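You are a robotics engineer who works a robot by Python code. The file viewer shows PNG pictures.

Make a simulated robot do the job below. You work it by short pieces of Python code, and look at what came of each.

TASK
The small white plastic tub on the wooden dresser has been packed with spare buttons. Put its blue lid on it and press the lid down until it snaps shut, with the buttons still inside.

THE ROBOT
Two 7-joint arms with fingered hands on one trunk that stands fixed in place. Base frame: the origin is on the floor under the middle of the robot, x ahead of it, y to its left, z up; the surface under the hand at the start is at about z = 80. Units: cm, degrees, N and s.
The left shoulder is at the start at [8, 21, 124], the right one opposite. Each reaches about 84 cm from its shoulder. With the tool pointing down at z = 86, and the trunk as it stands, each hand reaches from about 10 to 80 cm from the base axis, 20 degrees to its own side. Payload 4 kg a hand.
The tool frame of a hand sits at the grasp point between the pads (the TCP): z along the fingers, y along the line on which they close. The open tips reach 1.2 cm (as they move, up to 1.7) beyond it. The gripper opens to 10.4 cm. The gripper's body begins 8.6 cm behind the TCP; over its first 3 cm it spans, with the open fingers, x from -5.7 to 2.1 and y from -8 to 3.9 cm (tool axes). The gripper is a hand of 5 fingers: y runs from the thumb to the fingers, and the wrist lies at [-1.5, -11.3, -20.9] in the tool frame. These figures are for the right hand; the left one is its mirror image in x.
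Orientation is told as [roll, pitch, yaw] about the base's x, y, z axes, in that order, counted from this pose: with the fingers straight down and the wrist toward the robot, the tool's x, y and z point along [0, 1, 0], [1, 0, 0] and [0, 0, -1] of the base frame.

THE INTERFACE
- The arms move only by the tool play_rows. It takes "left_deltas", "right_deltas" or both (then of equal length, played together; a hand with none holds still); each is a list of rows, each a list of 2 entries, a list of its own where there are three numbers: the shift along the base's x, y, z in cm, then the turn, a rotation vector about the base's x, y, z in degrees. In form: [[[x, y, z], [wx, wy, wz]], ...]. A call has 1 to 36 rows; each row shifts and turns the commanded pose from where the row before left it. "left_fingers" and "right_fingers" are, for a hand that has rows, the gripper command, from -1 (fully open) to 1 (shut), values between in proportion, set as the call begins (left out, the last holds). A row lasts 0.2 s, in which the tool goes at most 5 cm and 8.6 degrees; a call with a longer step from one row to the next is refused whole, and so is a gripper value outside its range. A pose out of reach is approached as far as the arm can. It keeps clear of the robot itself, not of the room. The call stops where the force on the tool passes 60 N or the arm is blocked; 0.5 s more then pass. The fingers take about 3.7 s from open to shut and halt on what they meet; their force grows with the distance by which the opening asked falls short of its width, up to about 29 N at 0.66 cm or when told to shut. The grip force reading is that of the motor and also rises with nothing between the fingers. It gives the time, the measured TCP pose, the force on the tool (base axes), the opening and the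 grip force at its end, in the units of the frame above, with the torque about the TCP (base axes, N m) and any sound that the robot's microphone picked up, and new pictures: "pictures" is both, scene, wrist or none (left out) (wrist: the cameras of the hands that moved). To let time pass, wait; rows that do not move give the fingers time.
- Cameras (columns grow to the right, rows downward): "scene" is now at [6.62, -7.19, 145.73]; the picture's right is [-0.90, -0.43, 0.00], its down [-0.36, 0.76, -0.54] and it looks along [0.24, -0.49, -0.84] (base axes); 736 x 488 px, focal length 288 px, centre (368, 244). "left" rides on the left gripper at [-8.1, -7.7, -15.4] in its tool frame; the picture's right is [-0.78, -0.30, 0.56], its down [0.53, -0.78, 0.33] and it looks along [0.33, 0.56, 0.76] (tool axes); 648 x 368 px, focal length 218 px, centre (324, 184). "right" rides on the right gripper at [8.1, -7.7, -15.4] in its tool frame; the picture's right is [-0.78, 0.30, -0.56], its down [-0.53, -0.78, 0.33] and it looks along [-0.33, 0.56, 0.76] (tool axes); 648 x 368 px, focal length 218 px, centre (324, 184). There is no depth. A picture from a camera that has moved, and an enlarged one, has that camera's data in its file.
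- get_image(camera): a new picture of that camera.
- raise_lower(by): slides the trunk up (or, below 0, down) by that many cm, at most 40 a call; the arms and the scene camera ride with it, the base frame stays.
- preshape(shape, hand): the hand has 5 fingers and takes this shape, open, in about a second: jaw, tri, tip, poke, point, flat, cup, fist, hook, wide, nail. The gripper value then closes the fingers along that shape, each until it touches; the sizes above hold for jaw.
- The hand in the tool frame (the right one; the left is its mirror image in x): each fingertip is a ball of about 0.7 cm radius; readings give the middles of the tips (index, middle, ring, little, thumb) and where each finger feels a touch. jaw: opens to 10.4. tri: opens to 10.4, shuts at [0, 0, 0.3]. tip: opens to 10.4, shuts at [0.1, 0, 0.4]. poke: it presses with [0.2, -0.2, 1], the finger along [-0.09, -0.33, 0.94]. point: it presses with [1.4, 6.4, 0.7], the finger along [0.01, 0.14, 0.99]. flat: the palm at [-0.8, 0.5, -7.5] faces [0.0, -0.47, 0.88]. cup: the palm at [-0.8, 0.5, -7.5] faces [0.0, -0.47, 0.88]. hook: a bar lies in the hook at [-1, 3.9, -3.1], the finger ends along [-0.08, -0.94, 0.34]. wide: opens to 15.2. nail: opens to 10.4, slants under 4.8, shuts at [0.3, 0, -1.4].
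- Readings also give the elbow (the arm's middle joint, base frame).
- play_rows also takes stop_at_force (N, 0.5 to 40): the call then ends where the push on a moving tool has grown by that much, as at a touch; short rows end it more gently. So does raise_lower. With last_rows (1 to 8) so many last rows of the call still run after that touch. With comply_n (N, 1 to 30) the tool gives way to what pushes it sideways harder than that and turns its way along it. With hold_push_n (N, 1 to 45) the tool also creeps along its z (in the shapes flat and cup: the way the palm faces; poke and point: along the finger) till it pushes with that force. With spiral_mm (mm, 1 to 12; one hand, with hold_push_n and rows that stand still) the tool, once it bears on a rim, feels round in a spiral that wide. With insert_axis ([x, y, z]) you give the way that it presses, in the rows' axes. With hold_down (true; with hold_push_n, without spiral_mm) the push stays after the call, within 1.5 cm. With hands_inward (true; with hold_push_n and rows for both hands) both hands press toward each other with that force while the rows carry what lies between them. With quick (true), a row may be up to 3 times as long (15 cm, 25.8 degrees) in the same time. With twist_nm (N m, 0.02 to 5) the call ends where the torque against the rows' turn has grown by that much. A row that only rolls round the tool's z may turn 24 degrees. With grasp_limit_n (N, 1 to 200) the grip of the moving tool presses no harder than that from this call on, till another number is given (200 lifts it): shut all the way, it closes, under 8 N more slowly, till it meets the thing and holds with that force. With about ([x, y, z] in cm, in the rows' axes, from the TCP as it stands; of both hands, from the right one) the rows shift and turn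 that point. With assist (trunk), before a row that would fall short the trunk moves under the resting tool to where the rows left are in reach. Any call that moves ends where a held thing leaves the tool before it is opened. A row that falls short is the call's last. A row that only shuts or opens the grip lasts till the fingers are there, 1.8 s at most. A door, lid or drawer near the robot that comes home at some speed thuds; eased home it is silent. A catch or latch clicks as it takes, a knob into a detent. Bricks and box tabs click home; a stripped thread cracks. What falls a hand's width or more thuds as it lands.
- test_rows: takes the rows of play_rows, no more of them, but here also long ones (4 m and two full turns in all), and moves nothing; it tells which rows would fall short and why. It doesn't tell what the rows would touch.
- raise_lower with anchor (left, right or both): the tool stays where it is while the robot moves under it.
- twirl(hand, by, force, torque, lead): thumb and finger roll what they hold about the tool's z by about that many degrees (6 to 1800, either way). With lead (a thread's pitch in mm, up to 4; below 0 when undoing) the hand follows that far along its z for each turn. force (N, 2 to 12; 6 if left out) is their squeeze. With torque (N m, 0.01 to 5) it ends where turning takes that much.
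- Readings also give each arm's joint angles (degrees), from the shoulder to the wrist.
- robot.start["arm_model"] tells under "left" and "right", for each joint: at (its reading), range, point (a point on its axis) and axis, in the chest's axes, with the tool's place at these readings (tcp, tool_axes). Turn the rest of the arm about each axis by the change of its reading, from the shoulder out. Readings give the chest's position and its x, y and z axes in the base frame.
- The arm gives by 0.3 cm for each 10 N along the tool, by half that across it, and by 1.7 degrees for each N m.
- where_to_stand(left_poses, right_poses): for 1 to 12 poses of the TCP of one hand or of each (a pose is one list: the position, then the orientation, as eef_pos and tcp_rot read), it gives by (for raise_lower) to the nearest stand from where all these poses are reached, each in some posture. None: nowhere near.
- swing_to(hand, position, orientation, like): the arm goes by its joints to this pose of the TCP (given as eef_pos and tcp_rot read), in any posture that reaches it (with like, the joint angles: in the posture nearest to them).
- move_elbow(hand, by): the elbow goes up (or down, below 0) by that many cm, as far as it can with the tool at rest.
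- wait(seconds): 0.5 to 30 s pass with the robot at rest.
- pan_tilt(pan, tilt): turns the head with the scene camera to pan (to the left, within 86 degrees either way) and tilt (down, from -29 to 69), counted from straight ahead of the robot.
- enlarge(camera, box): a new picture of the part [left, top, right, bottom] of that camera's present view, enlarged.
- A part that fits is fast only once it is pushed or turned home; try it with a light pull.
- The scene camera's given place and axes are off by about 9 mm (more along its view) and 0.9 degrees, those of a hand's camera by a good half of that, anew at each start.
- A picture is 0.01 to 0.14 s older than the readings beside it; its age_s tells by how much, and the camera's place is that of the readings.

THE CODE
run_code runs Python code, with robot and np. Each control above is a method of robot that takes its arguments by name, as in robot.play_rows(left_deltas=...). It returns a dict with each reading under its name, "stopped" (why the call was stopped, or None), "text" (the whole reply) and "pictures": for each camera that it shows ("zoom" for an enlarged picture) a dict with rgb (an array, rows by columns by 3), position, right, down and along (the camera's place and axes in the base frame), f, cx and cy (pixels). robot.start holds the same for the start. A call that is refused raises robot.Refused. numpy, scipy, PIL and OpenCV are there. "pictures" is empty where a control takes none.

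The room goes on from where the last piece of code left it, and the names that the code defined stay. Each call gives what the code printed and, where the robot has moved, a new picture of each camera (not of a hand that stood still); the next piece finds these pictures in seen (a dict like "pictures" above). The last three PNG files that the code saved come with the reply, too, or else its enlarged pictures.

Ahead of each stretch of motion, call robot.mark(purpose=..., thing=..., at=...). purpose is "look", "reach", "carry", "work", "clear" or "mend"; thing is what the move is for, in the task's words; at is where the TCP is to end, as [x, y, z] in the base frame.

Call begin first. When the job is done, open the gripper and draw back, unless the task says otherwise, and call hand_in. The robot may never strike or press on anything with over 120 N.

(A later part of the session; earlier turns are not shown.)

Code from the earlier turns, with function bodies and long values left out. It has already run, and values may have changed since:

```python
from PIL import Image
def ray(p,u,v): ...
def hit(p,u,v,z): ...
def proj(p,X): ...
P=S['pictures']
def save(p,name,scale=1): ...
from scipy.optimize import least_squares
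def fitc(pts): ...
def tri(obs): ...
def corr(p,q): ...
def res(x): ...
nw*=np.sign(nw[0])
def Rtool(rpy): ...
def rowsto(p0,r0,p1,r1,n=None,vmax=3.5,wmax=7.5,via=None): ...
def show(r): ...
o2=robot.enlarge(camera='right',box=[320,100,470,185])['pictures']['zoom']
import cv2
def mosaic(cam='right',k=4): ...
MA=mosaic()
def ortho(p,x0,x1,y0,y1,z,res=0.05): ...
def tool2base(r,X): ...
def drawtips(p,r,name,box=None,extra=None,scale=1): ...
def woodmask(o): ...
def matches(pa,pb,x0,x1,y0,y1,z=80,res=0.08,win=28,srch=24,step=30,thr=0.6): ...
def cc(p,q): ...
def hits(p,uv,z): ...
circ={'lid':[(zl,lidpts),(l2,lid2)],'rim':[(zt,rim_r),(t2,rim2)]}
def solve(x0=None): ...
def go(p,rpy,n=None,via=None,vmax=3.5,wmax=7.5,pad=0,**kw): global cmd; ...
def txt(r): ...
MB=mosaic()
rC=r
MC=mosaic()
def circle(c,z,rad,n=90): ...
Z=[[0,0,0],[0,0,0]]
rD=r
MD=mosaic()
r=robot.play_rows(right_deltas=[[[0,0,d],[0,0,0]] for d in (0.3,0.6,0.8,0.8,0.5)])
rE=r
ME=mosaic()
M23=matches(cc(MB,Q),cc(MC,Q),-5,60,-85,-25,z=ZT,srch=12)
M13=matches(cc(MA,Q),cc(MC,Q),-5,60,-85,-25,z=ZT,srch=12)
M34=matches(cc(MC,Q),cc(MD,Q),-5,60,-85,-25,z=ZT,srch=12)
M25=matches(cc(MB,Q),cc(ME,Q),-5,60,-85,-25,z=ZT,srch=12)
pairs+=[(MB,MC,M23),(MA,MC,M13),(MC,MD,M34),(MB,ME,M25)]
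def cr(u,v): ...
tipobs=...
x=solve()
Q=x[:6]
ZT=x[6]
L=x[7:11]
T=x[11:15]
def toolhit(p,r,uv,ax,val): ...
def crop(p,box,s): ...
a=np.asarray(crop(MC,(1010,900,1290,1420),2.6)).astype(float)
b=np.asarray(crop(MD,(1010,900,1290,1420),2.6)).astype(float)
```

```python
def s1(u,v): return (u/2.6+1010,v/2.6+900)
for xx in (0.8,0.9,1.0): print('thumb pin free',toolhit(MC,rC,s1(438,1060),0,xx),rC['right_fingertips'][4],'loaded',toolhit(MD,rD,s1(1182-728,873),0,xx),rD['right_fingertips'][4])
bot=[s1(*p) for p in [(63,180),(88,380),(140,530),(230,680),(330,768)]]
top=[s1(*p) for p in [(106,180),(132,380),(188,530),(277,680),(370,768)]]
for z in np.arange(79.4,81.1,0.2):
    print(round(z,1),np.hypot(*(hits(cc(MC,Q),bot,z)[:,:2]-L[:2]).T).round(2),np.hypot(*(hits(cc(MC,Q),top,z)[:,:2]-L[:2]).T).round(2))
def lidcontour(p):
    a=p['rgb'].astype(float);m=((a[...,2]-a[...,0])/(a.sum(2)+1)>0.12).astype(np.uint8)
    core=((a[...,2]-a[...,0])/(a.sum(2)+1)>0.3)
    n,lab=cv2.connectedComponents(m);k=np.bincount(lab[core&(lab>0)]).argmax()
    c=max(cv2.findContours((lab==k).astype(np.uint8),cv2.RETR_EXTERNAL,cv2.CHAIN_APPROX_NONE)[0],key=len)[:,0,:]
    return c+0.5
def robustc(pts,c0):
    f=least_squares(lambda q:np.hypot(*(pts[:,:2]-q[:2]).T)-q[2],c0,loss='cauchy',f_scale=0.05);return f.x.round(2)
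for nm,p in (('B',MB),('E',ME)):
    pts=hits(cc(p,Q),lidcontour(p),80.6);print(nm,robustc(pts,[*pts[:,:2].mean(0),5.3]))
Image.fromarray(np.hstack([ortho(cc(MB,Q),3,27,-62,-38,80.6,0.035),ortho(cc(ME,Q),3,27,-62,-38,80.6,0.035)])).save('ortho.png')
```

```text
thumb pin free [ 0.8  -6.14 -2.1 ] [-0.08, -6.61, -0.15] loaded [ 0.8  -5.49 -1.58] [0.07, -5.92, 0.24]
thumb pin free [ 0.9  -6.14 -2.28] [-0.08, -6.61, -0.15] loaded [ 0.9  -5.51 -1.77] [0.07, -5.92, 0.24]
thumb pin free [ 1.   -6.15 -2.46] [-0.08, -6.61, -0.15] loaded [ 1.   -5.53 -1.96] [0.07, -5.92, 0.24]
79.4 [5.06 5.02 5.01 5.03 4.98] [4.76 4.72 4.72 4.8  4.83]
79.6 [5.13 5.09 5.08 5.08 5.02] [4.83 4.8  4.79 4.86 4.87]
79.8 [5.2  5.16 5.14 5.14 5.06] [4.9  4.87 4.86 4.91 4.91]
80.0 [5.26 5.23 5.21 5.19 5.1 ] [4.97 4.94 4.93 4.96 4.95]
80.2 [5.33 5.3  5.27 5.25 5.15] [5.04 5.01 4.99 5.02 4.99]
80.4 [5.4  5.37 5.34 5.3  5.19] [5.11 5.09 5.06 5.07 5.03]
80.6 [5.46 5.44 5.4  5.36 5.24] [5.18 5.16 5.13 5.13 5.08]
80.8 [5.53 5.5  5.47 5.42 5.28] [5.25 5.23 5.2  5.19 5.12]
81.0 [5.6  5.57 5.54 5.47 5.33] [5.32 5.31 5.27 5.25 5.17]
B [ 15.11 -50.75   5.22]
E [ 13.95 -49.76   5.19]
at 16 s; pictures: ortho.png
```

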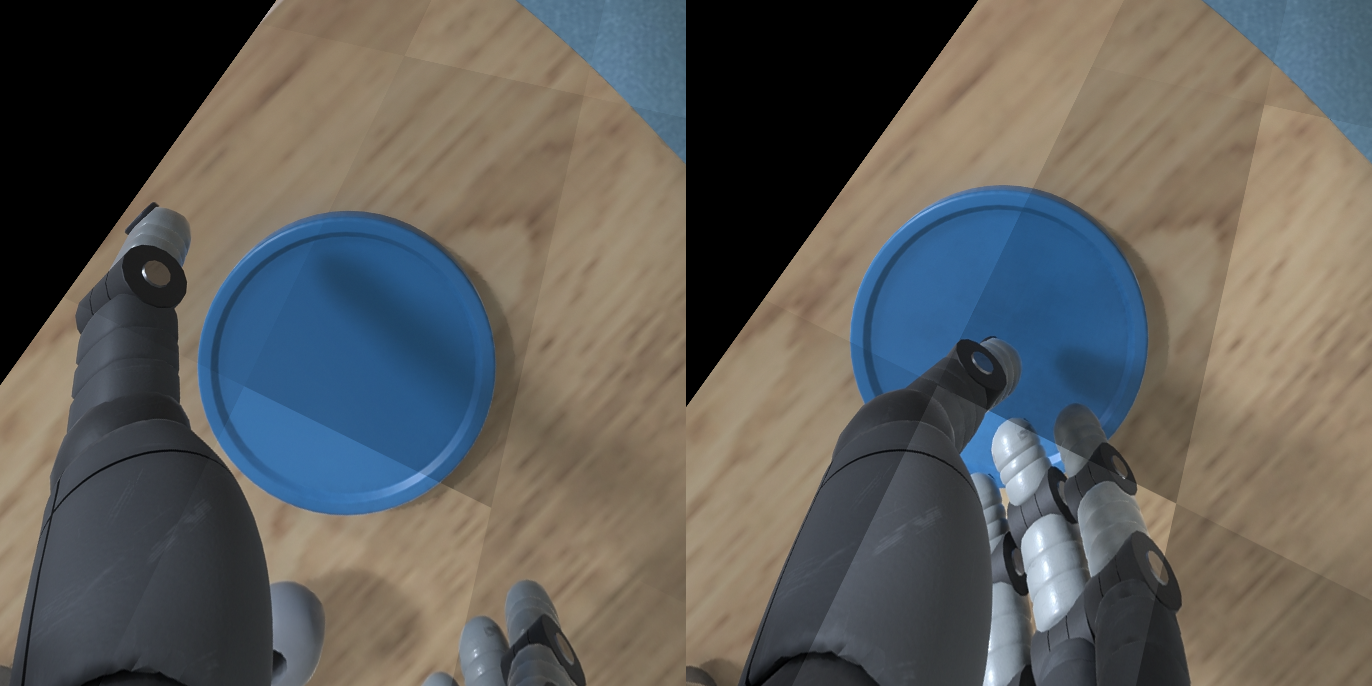

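```python
robot.mark(purpose='mend',thing='blue lid',at=[14.23,-49.52,81.0])
cmd=[np.array(rE['right_eef_pos']),np.array(rE['right_tcp_rot'])]
r=go([14.25,-49.52,82.6],[0,-0.5,-48],n=14,right_fingers=-0.5)
txt(r)
```

```text
time: 20.6
right_eef_pos: [14.16, -49.58, 82.61]
right_tcp_rot: [-0.2, -0.4, -48.1]
right_contact_force: [0.1, -0.2, -0.4]
right_wrist_torque: [0.03, 0.0, -0.04]
right_opening: 11.29
right_gripper_force: 0.1
right_shape: wide
right_fingertips: [[0.57, 6.29, -0.05], [-1.11, 6.34, 0.15], [-2.85, 6.49, -0.24], [-4.32, 6.1, -2.22], [0.0, -6.55, -0.1]]
right_joint angles: [86.7, -11.2, 9.1, 114.0, 29.0, -76.8, -47.2]
right_elbow: [7.71, -12.99, 95.01]
right joints allow a turn about the tool's z of: [110.0, -60.0]
at 21 s; pictures: scene, right
```

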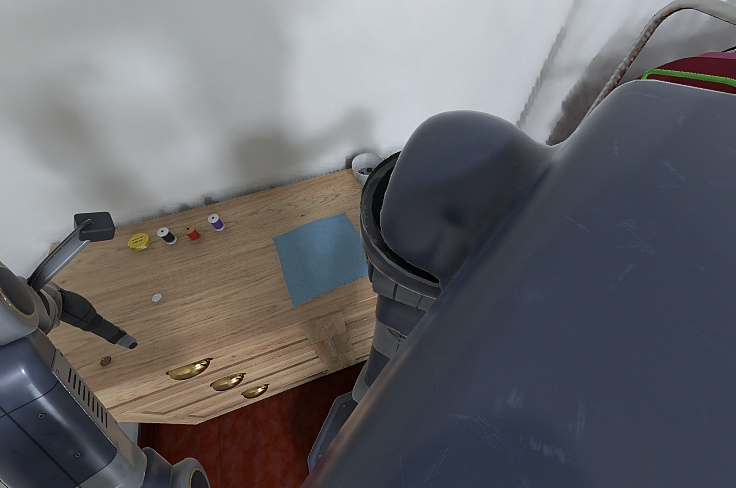

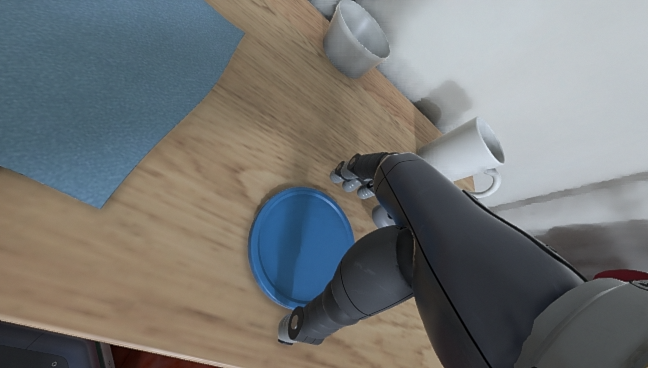

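```python
r=go([14.27,-49.5,80.97],[0,-0.6,-48],n=4)
print(r['right_eef_pos'],r['right_contact_force'],r['stopped'])
r=robot.play_rows(right_deltas=[Z]*6,right_fingers=1,grasp_limit_n=3.5,hold_push_n=2.5)
txt(r);rF=r
f1=robot.enlarge(camera='right',box=[162,150,486,334])['pictures']['zoom']
f2=robot.enlarge(camera='right',box=[240,280,348,341])['pictures']['zoom']
f3=robot.enlarge(camera='right',box=[295,160,403,221])['pictures']['zoom']
```

```text
[14.29, -49.57, 80.96] [0.3, -0.6, -0.3] None
time: 24.0
right_eef_pos: [14.25, -49.59, 81.11]
right_tcp_rot: [-0.2, -0.6, -48.2]
right_contact_force: [-0.9, 1.0, 3.3]
right_mean force: [0.27, -0.61, 3.19]
right_wrist_torque: [-0.04, -0.07, -0.02]
right_opening: 10.01
right_gripper_force: 3.5
right_shape: wide
right_fingertips: [[0.57, 5.67, 0.29], [-1.06, 5.73, 0.41], [-2.81, 5.19, -0.02], [-4.29, 5.19, -1.63], [0.01, -5.94, 0.2]]
right_touch: [[0.44, 5.04, 0.14], [-0.93, 5.51, 0.7], [-2.52, 4.7, 0.2], -, [0.01, -5.26, 0.19]]
right_joint angles: [86.4, -12.2, 9.2, 111.6, 29.6, -73.6, -48.6]
right_elbow: [7.63, -12.73, 94.83]
right joints allow a turn about the tool's z of: [120.0, -70.0]
at 24 s; pictures: scene, right, 154_zoom.png, 155_zoom.png, 156_zoom.png
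```

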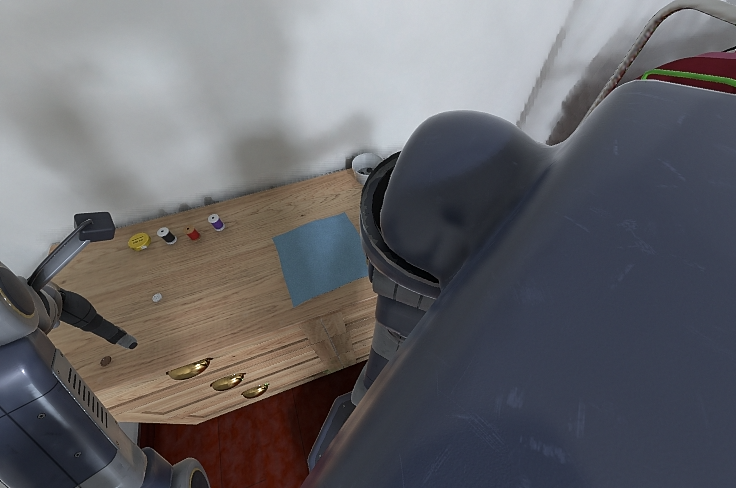

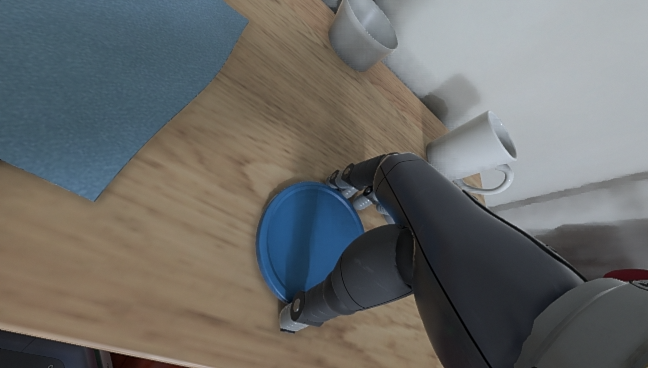

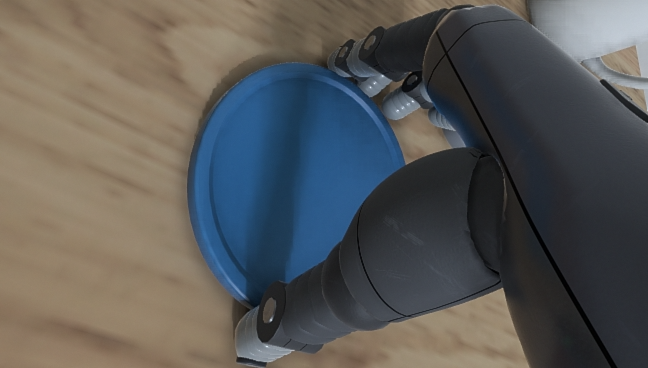

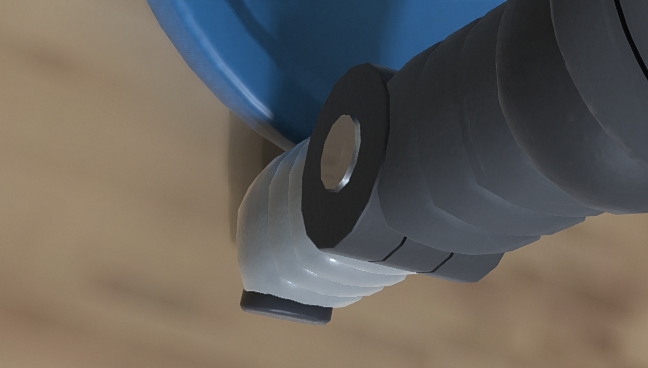

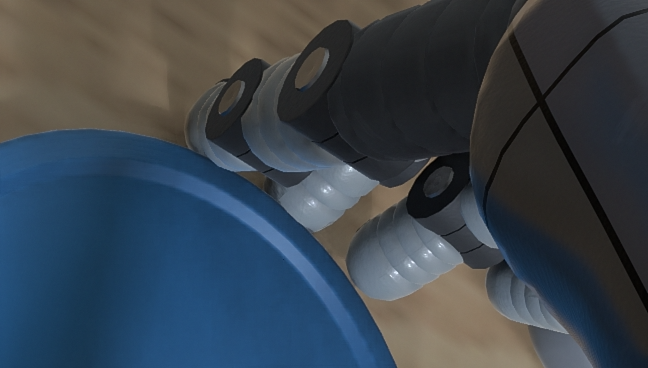

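```python
robot.mark(purpose='carry',thing='blue lid',at=[38.0,-68.3,85.6])
r=robot.play_rows(right_deltas=[[[0,0,d],[0,0,0]] for d in (0.15,0.25,0.3,0.3,0.2)],pictures='wrist')
txt(r);rG=r
g1=robot.enlarge(camera='right',box=[162,150,486,334])['pictures']['zoom']
g2=robot.enlarge(camera='right',box=[240,280,348,341])['pictures']['zoom']
g3=robot.enlarge(camera='right',box=[295,160,403,221])['pictures']['zoom']
```

```text
time: 25.5
right_eef_pos: [14.22, -49.63, 82.14]
right_tcp_rot: [-0.2, -0.4, -48.1]
right_contact_force: [0.9, -1.2, -0.8]
right_wrist_torque: [-0.03, -0.02, 0.02]
right_opening: 9.73
right_gripper_force: 3.6
right_shape: wide
right_fingertips: [[0.63, 5.98, 0.34], [-1.13, 5.81, 0.26], [-2.81, 5.19, -0.02], [-4.29, 5.19, -1.63], [0.03, -5.81, 0.22]]
right_touch: [[0.48, 5.26, 0.21], [-1.06, 5.21, 0.27], [-2.54, 4.75, 0.3], -, [0.05, -5.2, 0.05]]
right_joint angles: [86.1, -11.5, 9.4, 113.3, 29.1, -75.8, -47.4]
right_elbow: [7.91, -13.1, 95.35]
right joints allow a turn about the tool's z of: [110.0, -60.0]
at 25 s; pictures: scene, right, 159_zoom.png, 160_zoom.png, 161_zoom.png
```

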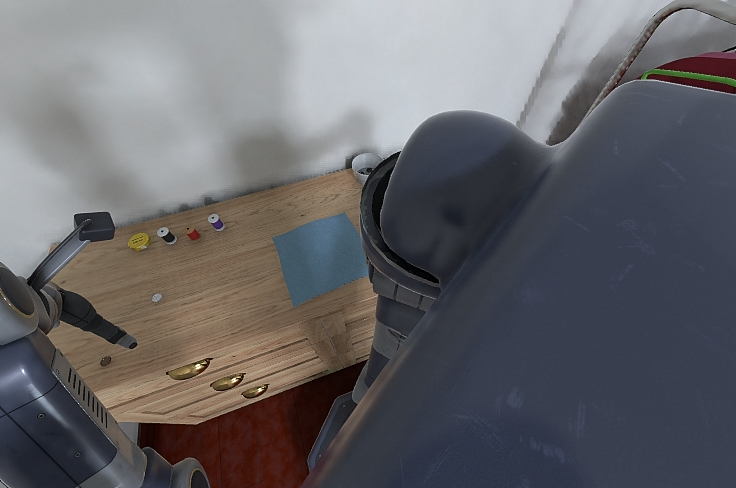

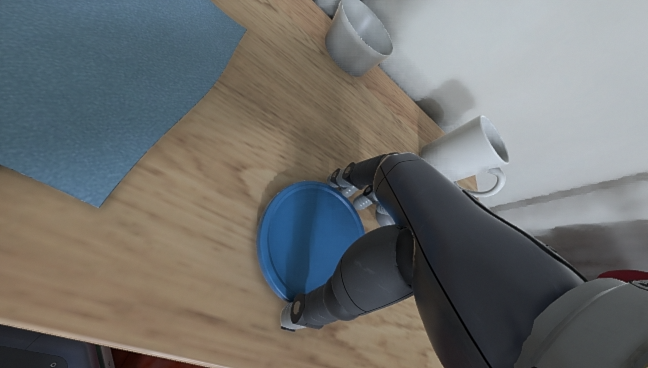

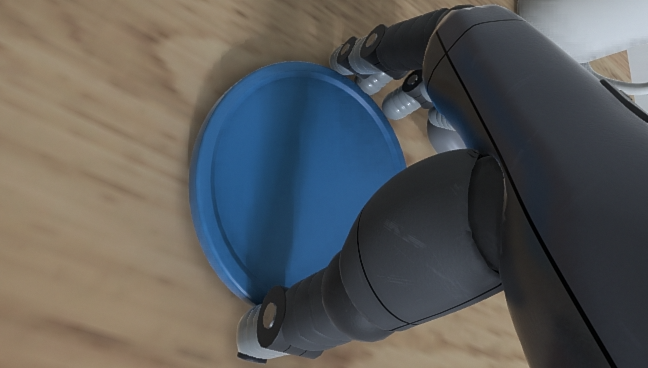

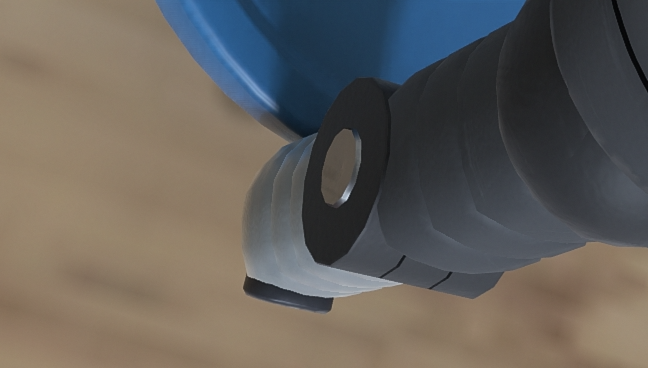

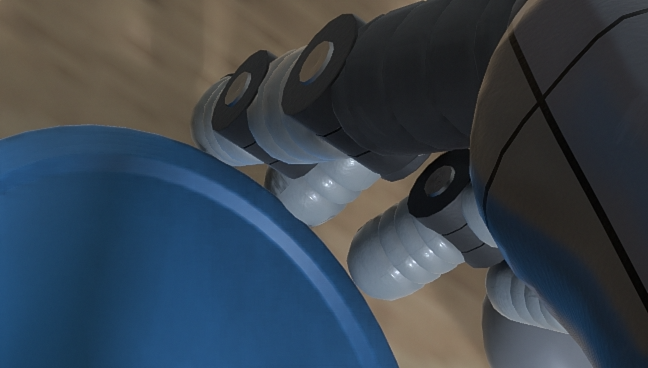

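```python
import time
time.sleep(1.5)
h1=robot.enlarge(camera='right',box=[162,150,486,334])['pictures']['zoom']
def intool(p,r):
    p=cc(p,Q);R=Rtool(r['right_tcp_rot']);o=dict(p);o['position']=(p['position']-r['right_eef_pos'])@R
    for k in('right','down','along'): o[k]=p[k]@R
    return o
for nm,p,rr in (('F',f1,rF),('G',g1,rG),('H',h1,rG)):
    c=lidcontour(p);pts=hits(intool(p,rr),c,0.45);print(nm,robustc(pts,[0,0,5.2]),c.mean(0),c.min(0),c.max(0))
cmd=[np.array([14.27,-49.5,82.15]),np.array([0,-0.6,-48])]
rows=rowsto(cmd[0],cmd[1],[35.5,-65.8,89.5],[0,-0.6,-100],via=[[16,-50.5,91]])
print(len(rows),robot.test_rows(right_deltas=rows)['text'])
print(np.cumsum([a[0] for a in rows],0).round(1)+cmd[0])
print('mug',fitc(hits(cc(o2,Q),[(333,120),(308,145),(308,190),(370,135),(405,175),(425,230)],89)))
```

```text
F [-0.37  0.01  5.22] [285.60935024 175.41125198] [188.5  63.5] [404.5 308.5]
G [-0.46  0.03  5.24] [287.02648475 176.96067416] [190.5  62.5] [405.5 305.5]
H [-0.46  0.03  5.24] [286.94855305 176.83118971] [190.5  62.5] [406.5 305.5]
15 every row is in reach
right fingertips at the last pose, as now bent (base frame): [[35.0, -71.8, 89.3], [33.3, -71.4, 89.3], [31.8, -70.5, 89.5], [30.3, -70.3, 91.1], [36.4, -60.2, 89.2]]
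[[ 14.27 -49.5   82.35]
 [ 14.47 -49.6   82.95]
 [ 14.87 -49.9   83.85]
 [ 15.47 -50.3   84.95]
 [ 16.37 -51.    86.05]
 [ 17.67 -52.    87.05]
 [ 19.47 -53.3   88.05]
 [ 21.57 -54.9   88.75]
 [ 23.97 -56.8   89.25]
 [ 26.57 -58.8   89.55]
 [ 29.17 -60.9   89.75]
 [ 31.67 -62.8   89.75]
 [ 33.67 -64.3   89.65]
 [ 34.97 -65.4   89.55]
 [ 35.47 -65.8   89.55]]
mug (array([ 16.81, -79.36,   4.05]), 0.087)
at 25 s; pictures: scene, 163_zoom.png
```

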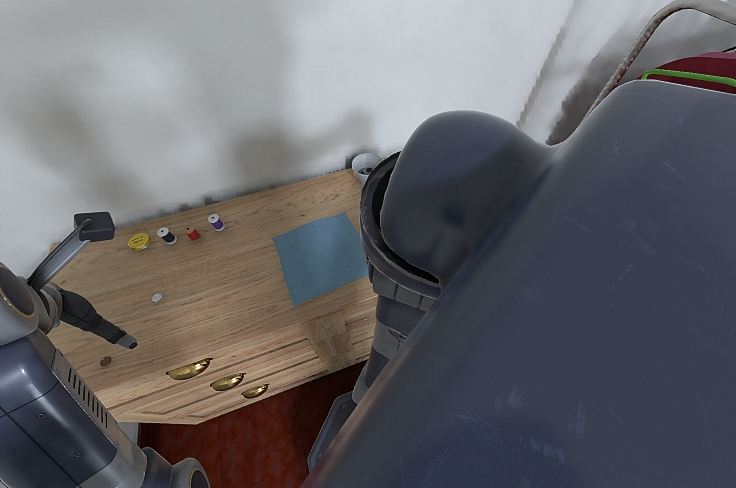

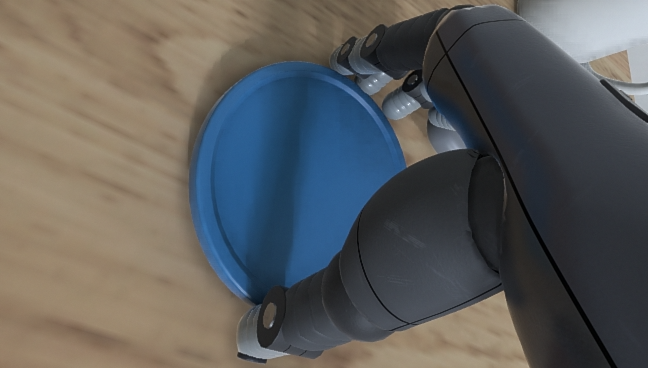

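```python
r=go([34.3,-64.8,89.3],[0,-0.6,-100],via=[[16,-50.5,90.5]],n=18)
txt(r);rI=r
i1=robot.enlarge(camera='right',box=[162,150,486,334])['pictures']['zoom']
```

```text
time: 29.5
right_eef_pos: [34.29, -65.02, 89.3]
right_tcp_rot: [-0.3, -0.7, -99.7]
right_contact_force: [0.5, 0.2, 0.0]
right_wrist_torque: [0.0, -0.01, 0.02]
right_opening: 10.22
right_gripper_force: 3.1
right_shape: wide
right_fingertips: [[0.56, 5.71, 0.31], [-1.09, 5.71, 0.42], [-2.81, 5.19, -0.02], [-4.29, 5.19, -1.63], [0.0, -5.91, 0.22]]
right_touch: [[0.49, 5.18, 0.27], [-1.08, 5.2, 0.41], [-2.44, 4.67, 0.27], -, [0.01, -5.21, 0.26]]
right_joint angles: [59.5, 33.2, -13.8, 78.6, -22.1, -87.2, 49.7]
right_elbow: [14.7, -34.25, 97.82]
right joints allow a turn about the tool's z of: [90.0, -160.0]
at 30 s; pictures: scene, right, 167_zoom.png
```

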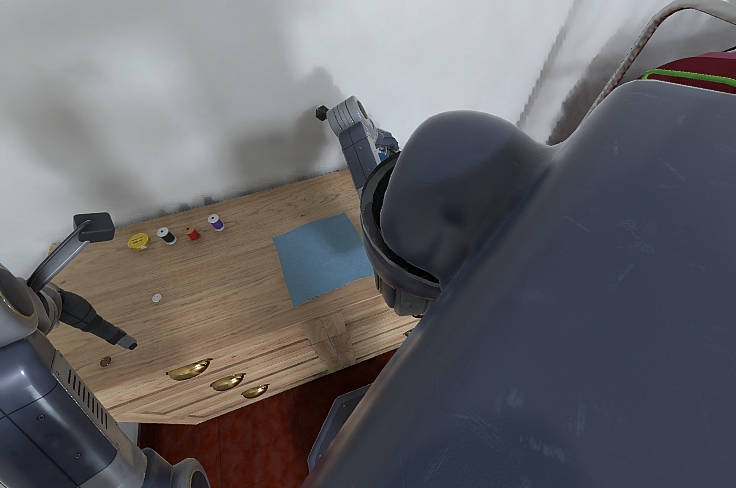

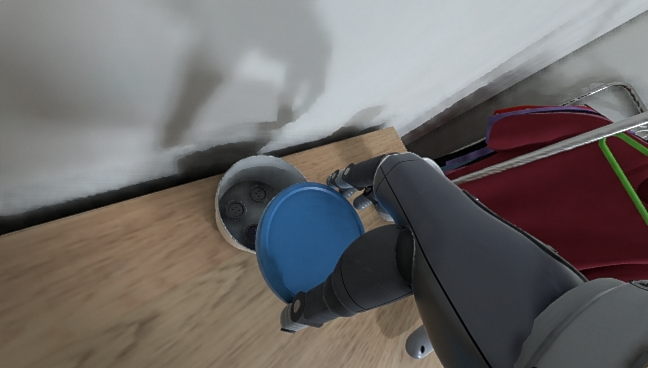

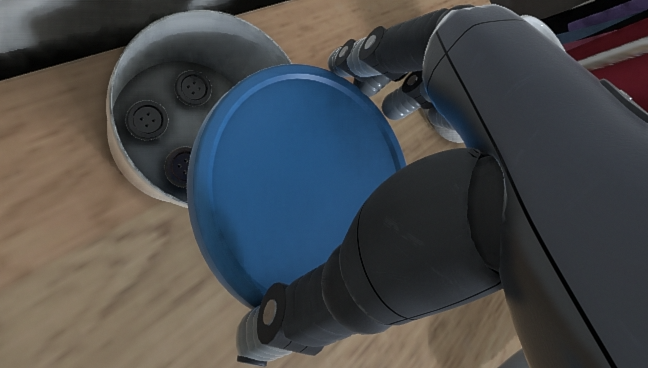

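```python
MI=mosaic()
c=lidcontour(MI);pts=hits(intool(MI,rI),c,0.45);print('lid in tool',robustc(pts,[0,0,5.2]))
c=lidcontour(i1);pts=hits(intool(i1,rI),c,0.45);print('lid in tool',robustc(pts,[0,0,5.2]),c.min(0),c.max(0))
drawtips(cc(MI,Q),rI,'tips.png',box=(820,580,1320,1060),extra=[(circle(T,T[2],T[3]),(255,255,0))],scale=2.5)
crop(MI,(820,580,1320,1060),2.5).save('rim.png')
for nm,p in (('A',MA),('B',MB),('0',P['right'])):
    M=matches(cc(p,Q),cc(MI,Q),10,65,-85,-35,z=ZT,srch=12);print(nm,len(M),np.median([m[3] for m in M],0).round(2),np.std([m[3] for m in M],0).round(2))
```

```text
lid in tool [-0.42 -0.06  5.22]
lid in tool [-0.39 -0.06  5.2 ] [190.5  61.5] [405.5 307.5]
A 12 [-0.27  0.05  0.  ] [0.16 0.2  0.  ]
B 8 [-0.24  0.07  0.  ] [0.09 0.11 0.  ]
0 12 [-0.17  0.07  0.  ] [0.08 0.1  0.  ]
at 30 s; pictures: tips.png, rim.png
```

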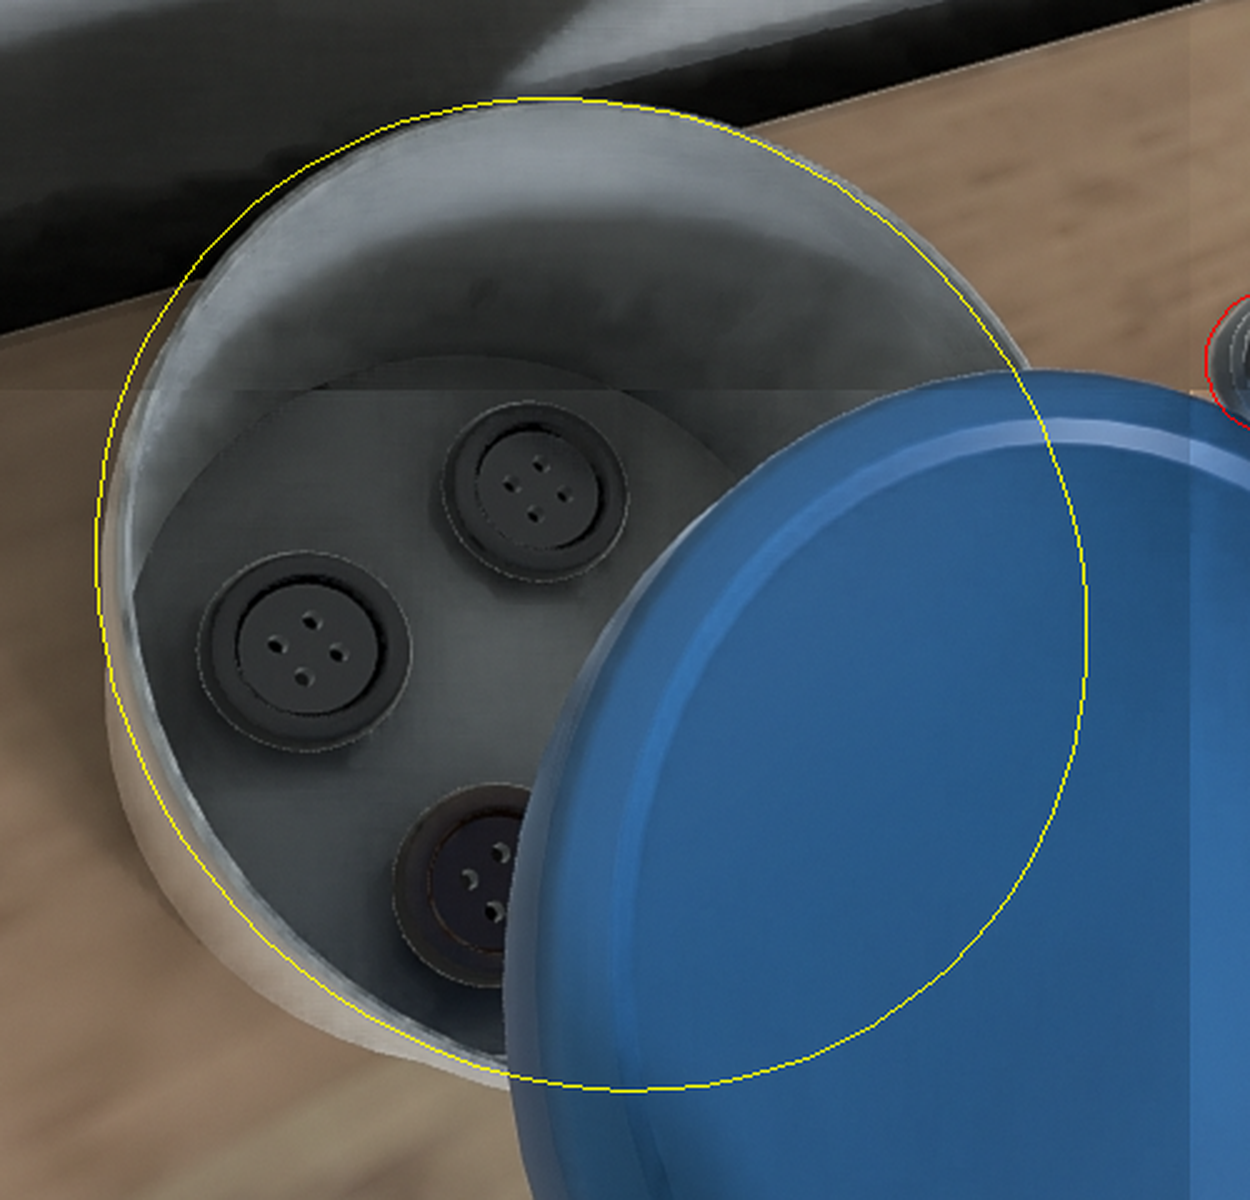

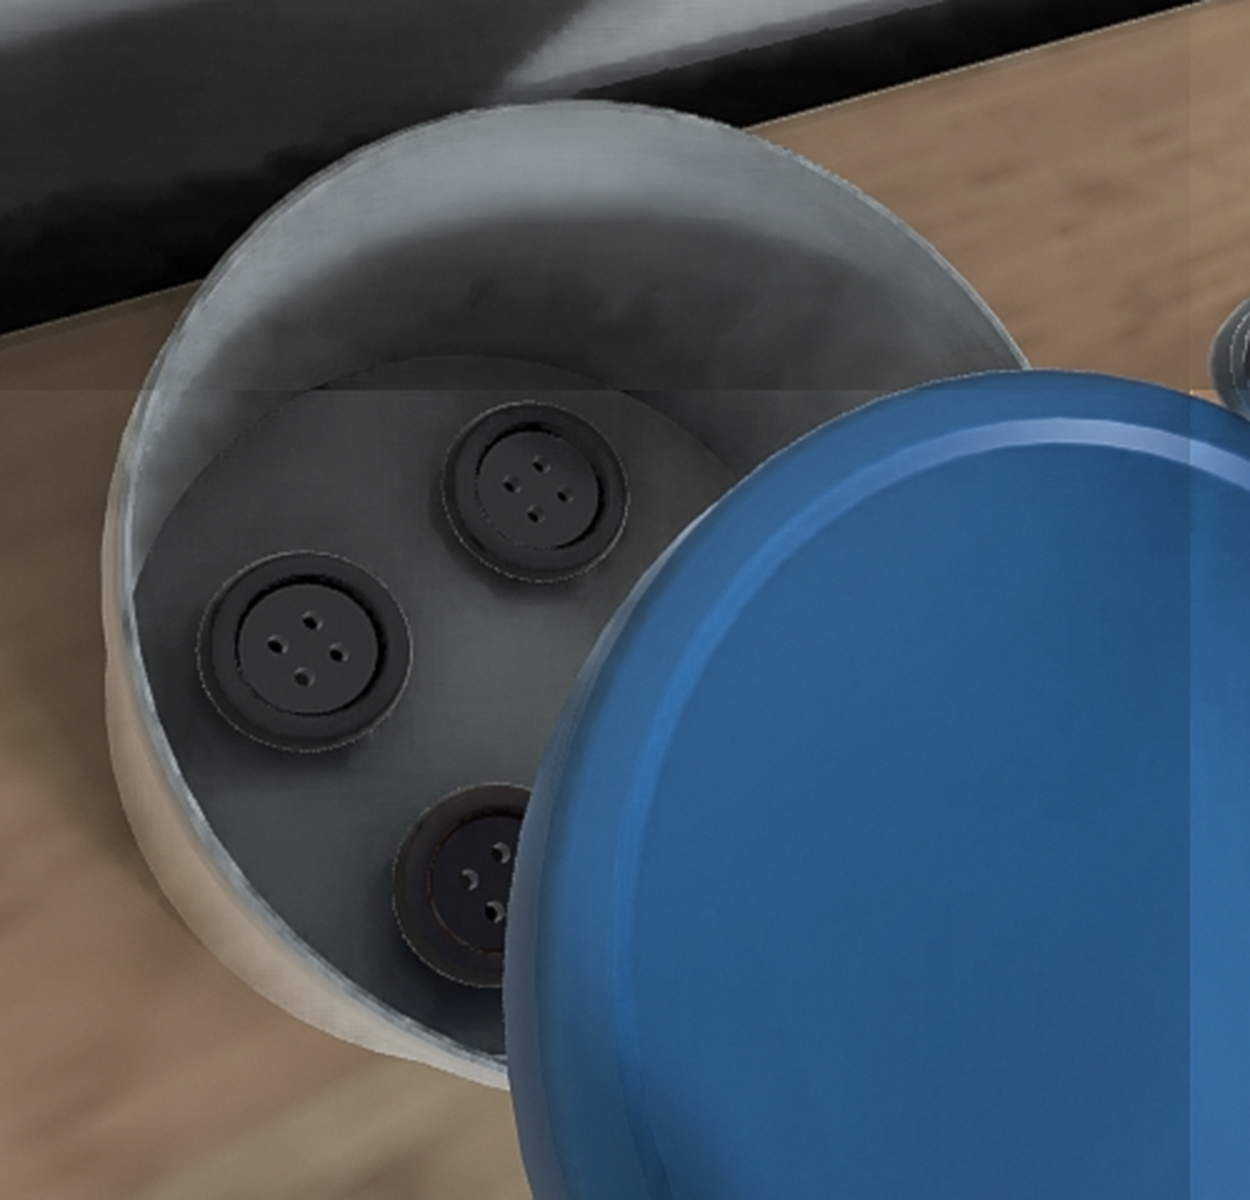

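```python
def s2(pts): return np.array(pts)/2.5+[820,580]
rimI=s2([(1028,366),(940,258),(850,184),(750,132),(660,106),(570,99),(470,109),(370,143),(280,200),(205,282),(150,378),(124,470),(118,560),(128,660),(165,780),(230,895),(320,985),(420,1045),(500,1070)])
floorI=s2([(150,555),(200,474),(280,409),(360,370),(450,355),(550,366),(640,401),(730,466)])
for z in (84.7,84.93,85.2): print(z,fitc(hits(cc(MI,Q),rimI,z)))
for z in (79.7,79.9,80.1): print('floor',z,fitc(hits(cc(MI,Q),floorI,z)))
circ['rim'].append((MI,rimI))
for p in (MA,MB,P['right']): pairs.append((p,MI,matches(cc(p,Q),cc(MI,Q),10,65,-85,-35,z=ZT,srch=12)))
x=solve();Q=x[:6];ZT=x[6];L=x[7:11];T=x[11:15]
print('rim here',fitc(hits(cc(MI,Q),rimI,T[2])),'floor',fitc(hits(cc(MI,Q),floorI,ZT+.2)))
# lid as a short cylinder, fitted to its outline
def fitlid(p,zb,h=0.85,c0=(0,0),up=-1,tilt=False):
    c=lidcontour(p)[::3]
    def res(t):
        a=np.hypot(*(hits(p,c,zb)[:,:2]-t[:2]).T);b=np.hypot(*(hits(p,c,zb+up*h)[:,:2]-t[:2]).T)
        return np.minimum(a,b)-t[2]
    f=least_squares(res,[*c0,5.15],loss='cauchy',f_scale=0.1);f=least_squares(res,f.x,loss='cauchy',f_scale=0.03)
    return f.x.round(2),round(float((abs(f.fun)<.04).mean()),2)
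zb=rF['right_eef_pos'][2]-ZT;print('zb',zb)
for dz in (-.2,0,.2):
    for h in (.8,.95): print(dz,h,fitlid(intool(MI,rI),zb+dz,h,c0=(-.5,0)))
print('edge',hits(cc(MI,Q),s2([(0,334),(195,281),(750,128),(1200,3)]),ZT)@nw,T[:3]@nw)
```

```text
84.7 (array([ 37.59, -68.34,   4.98]), 0.023)
84.93 (array([ 37.65, -68.24,   4.92]), 0.023)
85.2 (array([ 37.73, -68.12,   4.86]), 0.022)
floor 79.7 (array([ 37.56, -68.31,   4.08]), 0.012)
floor 79.9 (array([ 37.6 , -68.24,   4.05]), 0.012)
floor 80.1 (array([ 37.65, -68.17,   4.02]), 0.012)
q [ 0.38 -0.63  1.05  0.45 -0.35 -0.72] [0.03 0.04 0.06 0.06 0.05 0.07] z 79.73 0.07 cost 298.9143543875921
lid [ 15.14 -50.6   80.87   5.19] [0.05 0.1  0.18 0.05]
rim [ 37.76 -68.19  85.02   4.88] [0.05 0.05 0.06 0.02]
tipres [ 0.1 -0.4 -0.5 -0.2 -0.   1.7 -0.6  2.2 -0.4 -0.7  0.1  0.1  0.1 -0.5
 -0.1  0.8 -0.5 -0.9 -0.1 -0.7  0.1 -1.  -0.1 -0.6]
rim here (array([ 37.71, -68.18,   4.92]), 0.023) floor (array([ 37.64, -68.21,   4.06]), 0.012)
zb 1.3839049616966008
-0.2 0.8 (array([-0.34,  0.04,  5.08]), 0.39)
-0.2 0.95 (array([-0.28,  0.  ,  5.02]), 0.39)
0 0.8 (array([-0.45,  0.12,  5.15]), 0.38)
0 0.95 (array([-0.38,  0.08,  5.08]), 0.39)
0.2 0.8 (array([-0.55,  0.2 ,  5.22]), 0.38)
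0.2 0.95 (array([-0.49,  0.17,  5.15]), 0.39)
edge [80.63815699 80.64216839 80.68590868 80.7523079 ] 75.03549200144785
at 30 s; pictures: none, as the robot has not moved
```

```python
robot.mark(purpose='carry',thing='blue lid',at=[38.1,-68.2,86.0])
d=np.array([38.11,-68.18,87.1])-rI['right_eef_pos']
r=go(cmd[0]+d,[0.1,-0.5,-100],via=[cmd[0]+d*[.8,.8,.2]],n=7,pad=1)
txt(r);rJ=r
MJ=mosaic()
lc=fitlid(intool(MJ,rJ),zb,.9,c0=(-.5,0));print(lc, tool2base(rJ,[*lc[0][:2],zb]))
TT=[37.70,-68.19]
drawtips(cc(MJ,Q),rJ,'tips.png',box=(900,660,1560,1360),extra=[(circle(TT,T[2],4.9),(255,255,0)),(circle(TT,ZT,4.1),(0,255,0))],scale=1.8)
crop(MJ,(900,660,1560,1360),1.8).save('rim.png')
```

```text
time: 31.2
right_eef_pos: [37.95, -68.06, 86.98]
right_tcp_rot: [0.1, -0.6, -100.1]
right_contact_force: [-0.3, -0.7, -1.5]
right_wrist_torque: [0.0, -0.03, -0.02]
right_opening: 9.68
right_gripper_force: 3.1
right_shape: wide
right_fingertips: [[0.56, 5.71, 0.31], [-1.09, 5.71, 0.42], [-2.81, 5.19, -0.02], [-4.29, 5.19, -1.63], [0.13, -5.93, 0.22]]
right_touch: [[0.37, 5.23, 0.36], [-1.02, 5.08, 0.42], [-2.58, 4.64, 0.31], -, [0.03, -5.26, 0.08]]
right_joint angles: [56.6, 40.2, -13.3, 63.0, -22.0, -80.1, 55.1]
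right_elbow: [17.27, -36.29, 99.83]
right joints allow a turn about the tool's z of: [60.0, -130.0]
(array([-0.42,  0.01,  5.18]), 0.29) [ 37.53459091 -68.01088906  85.59554475]
at 31 s; pictures: scene, right, tips.png, rim.png
```

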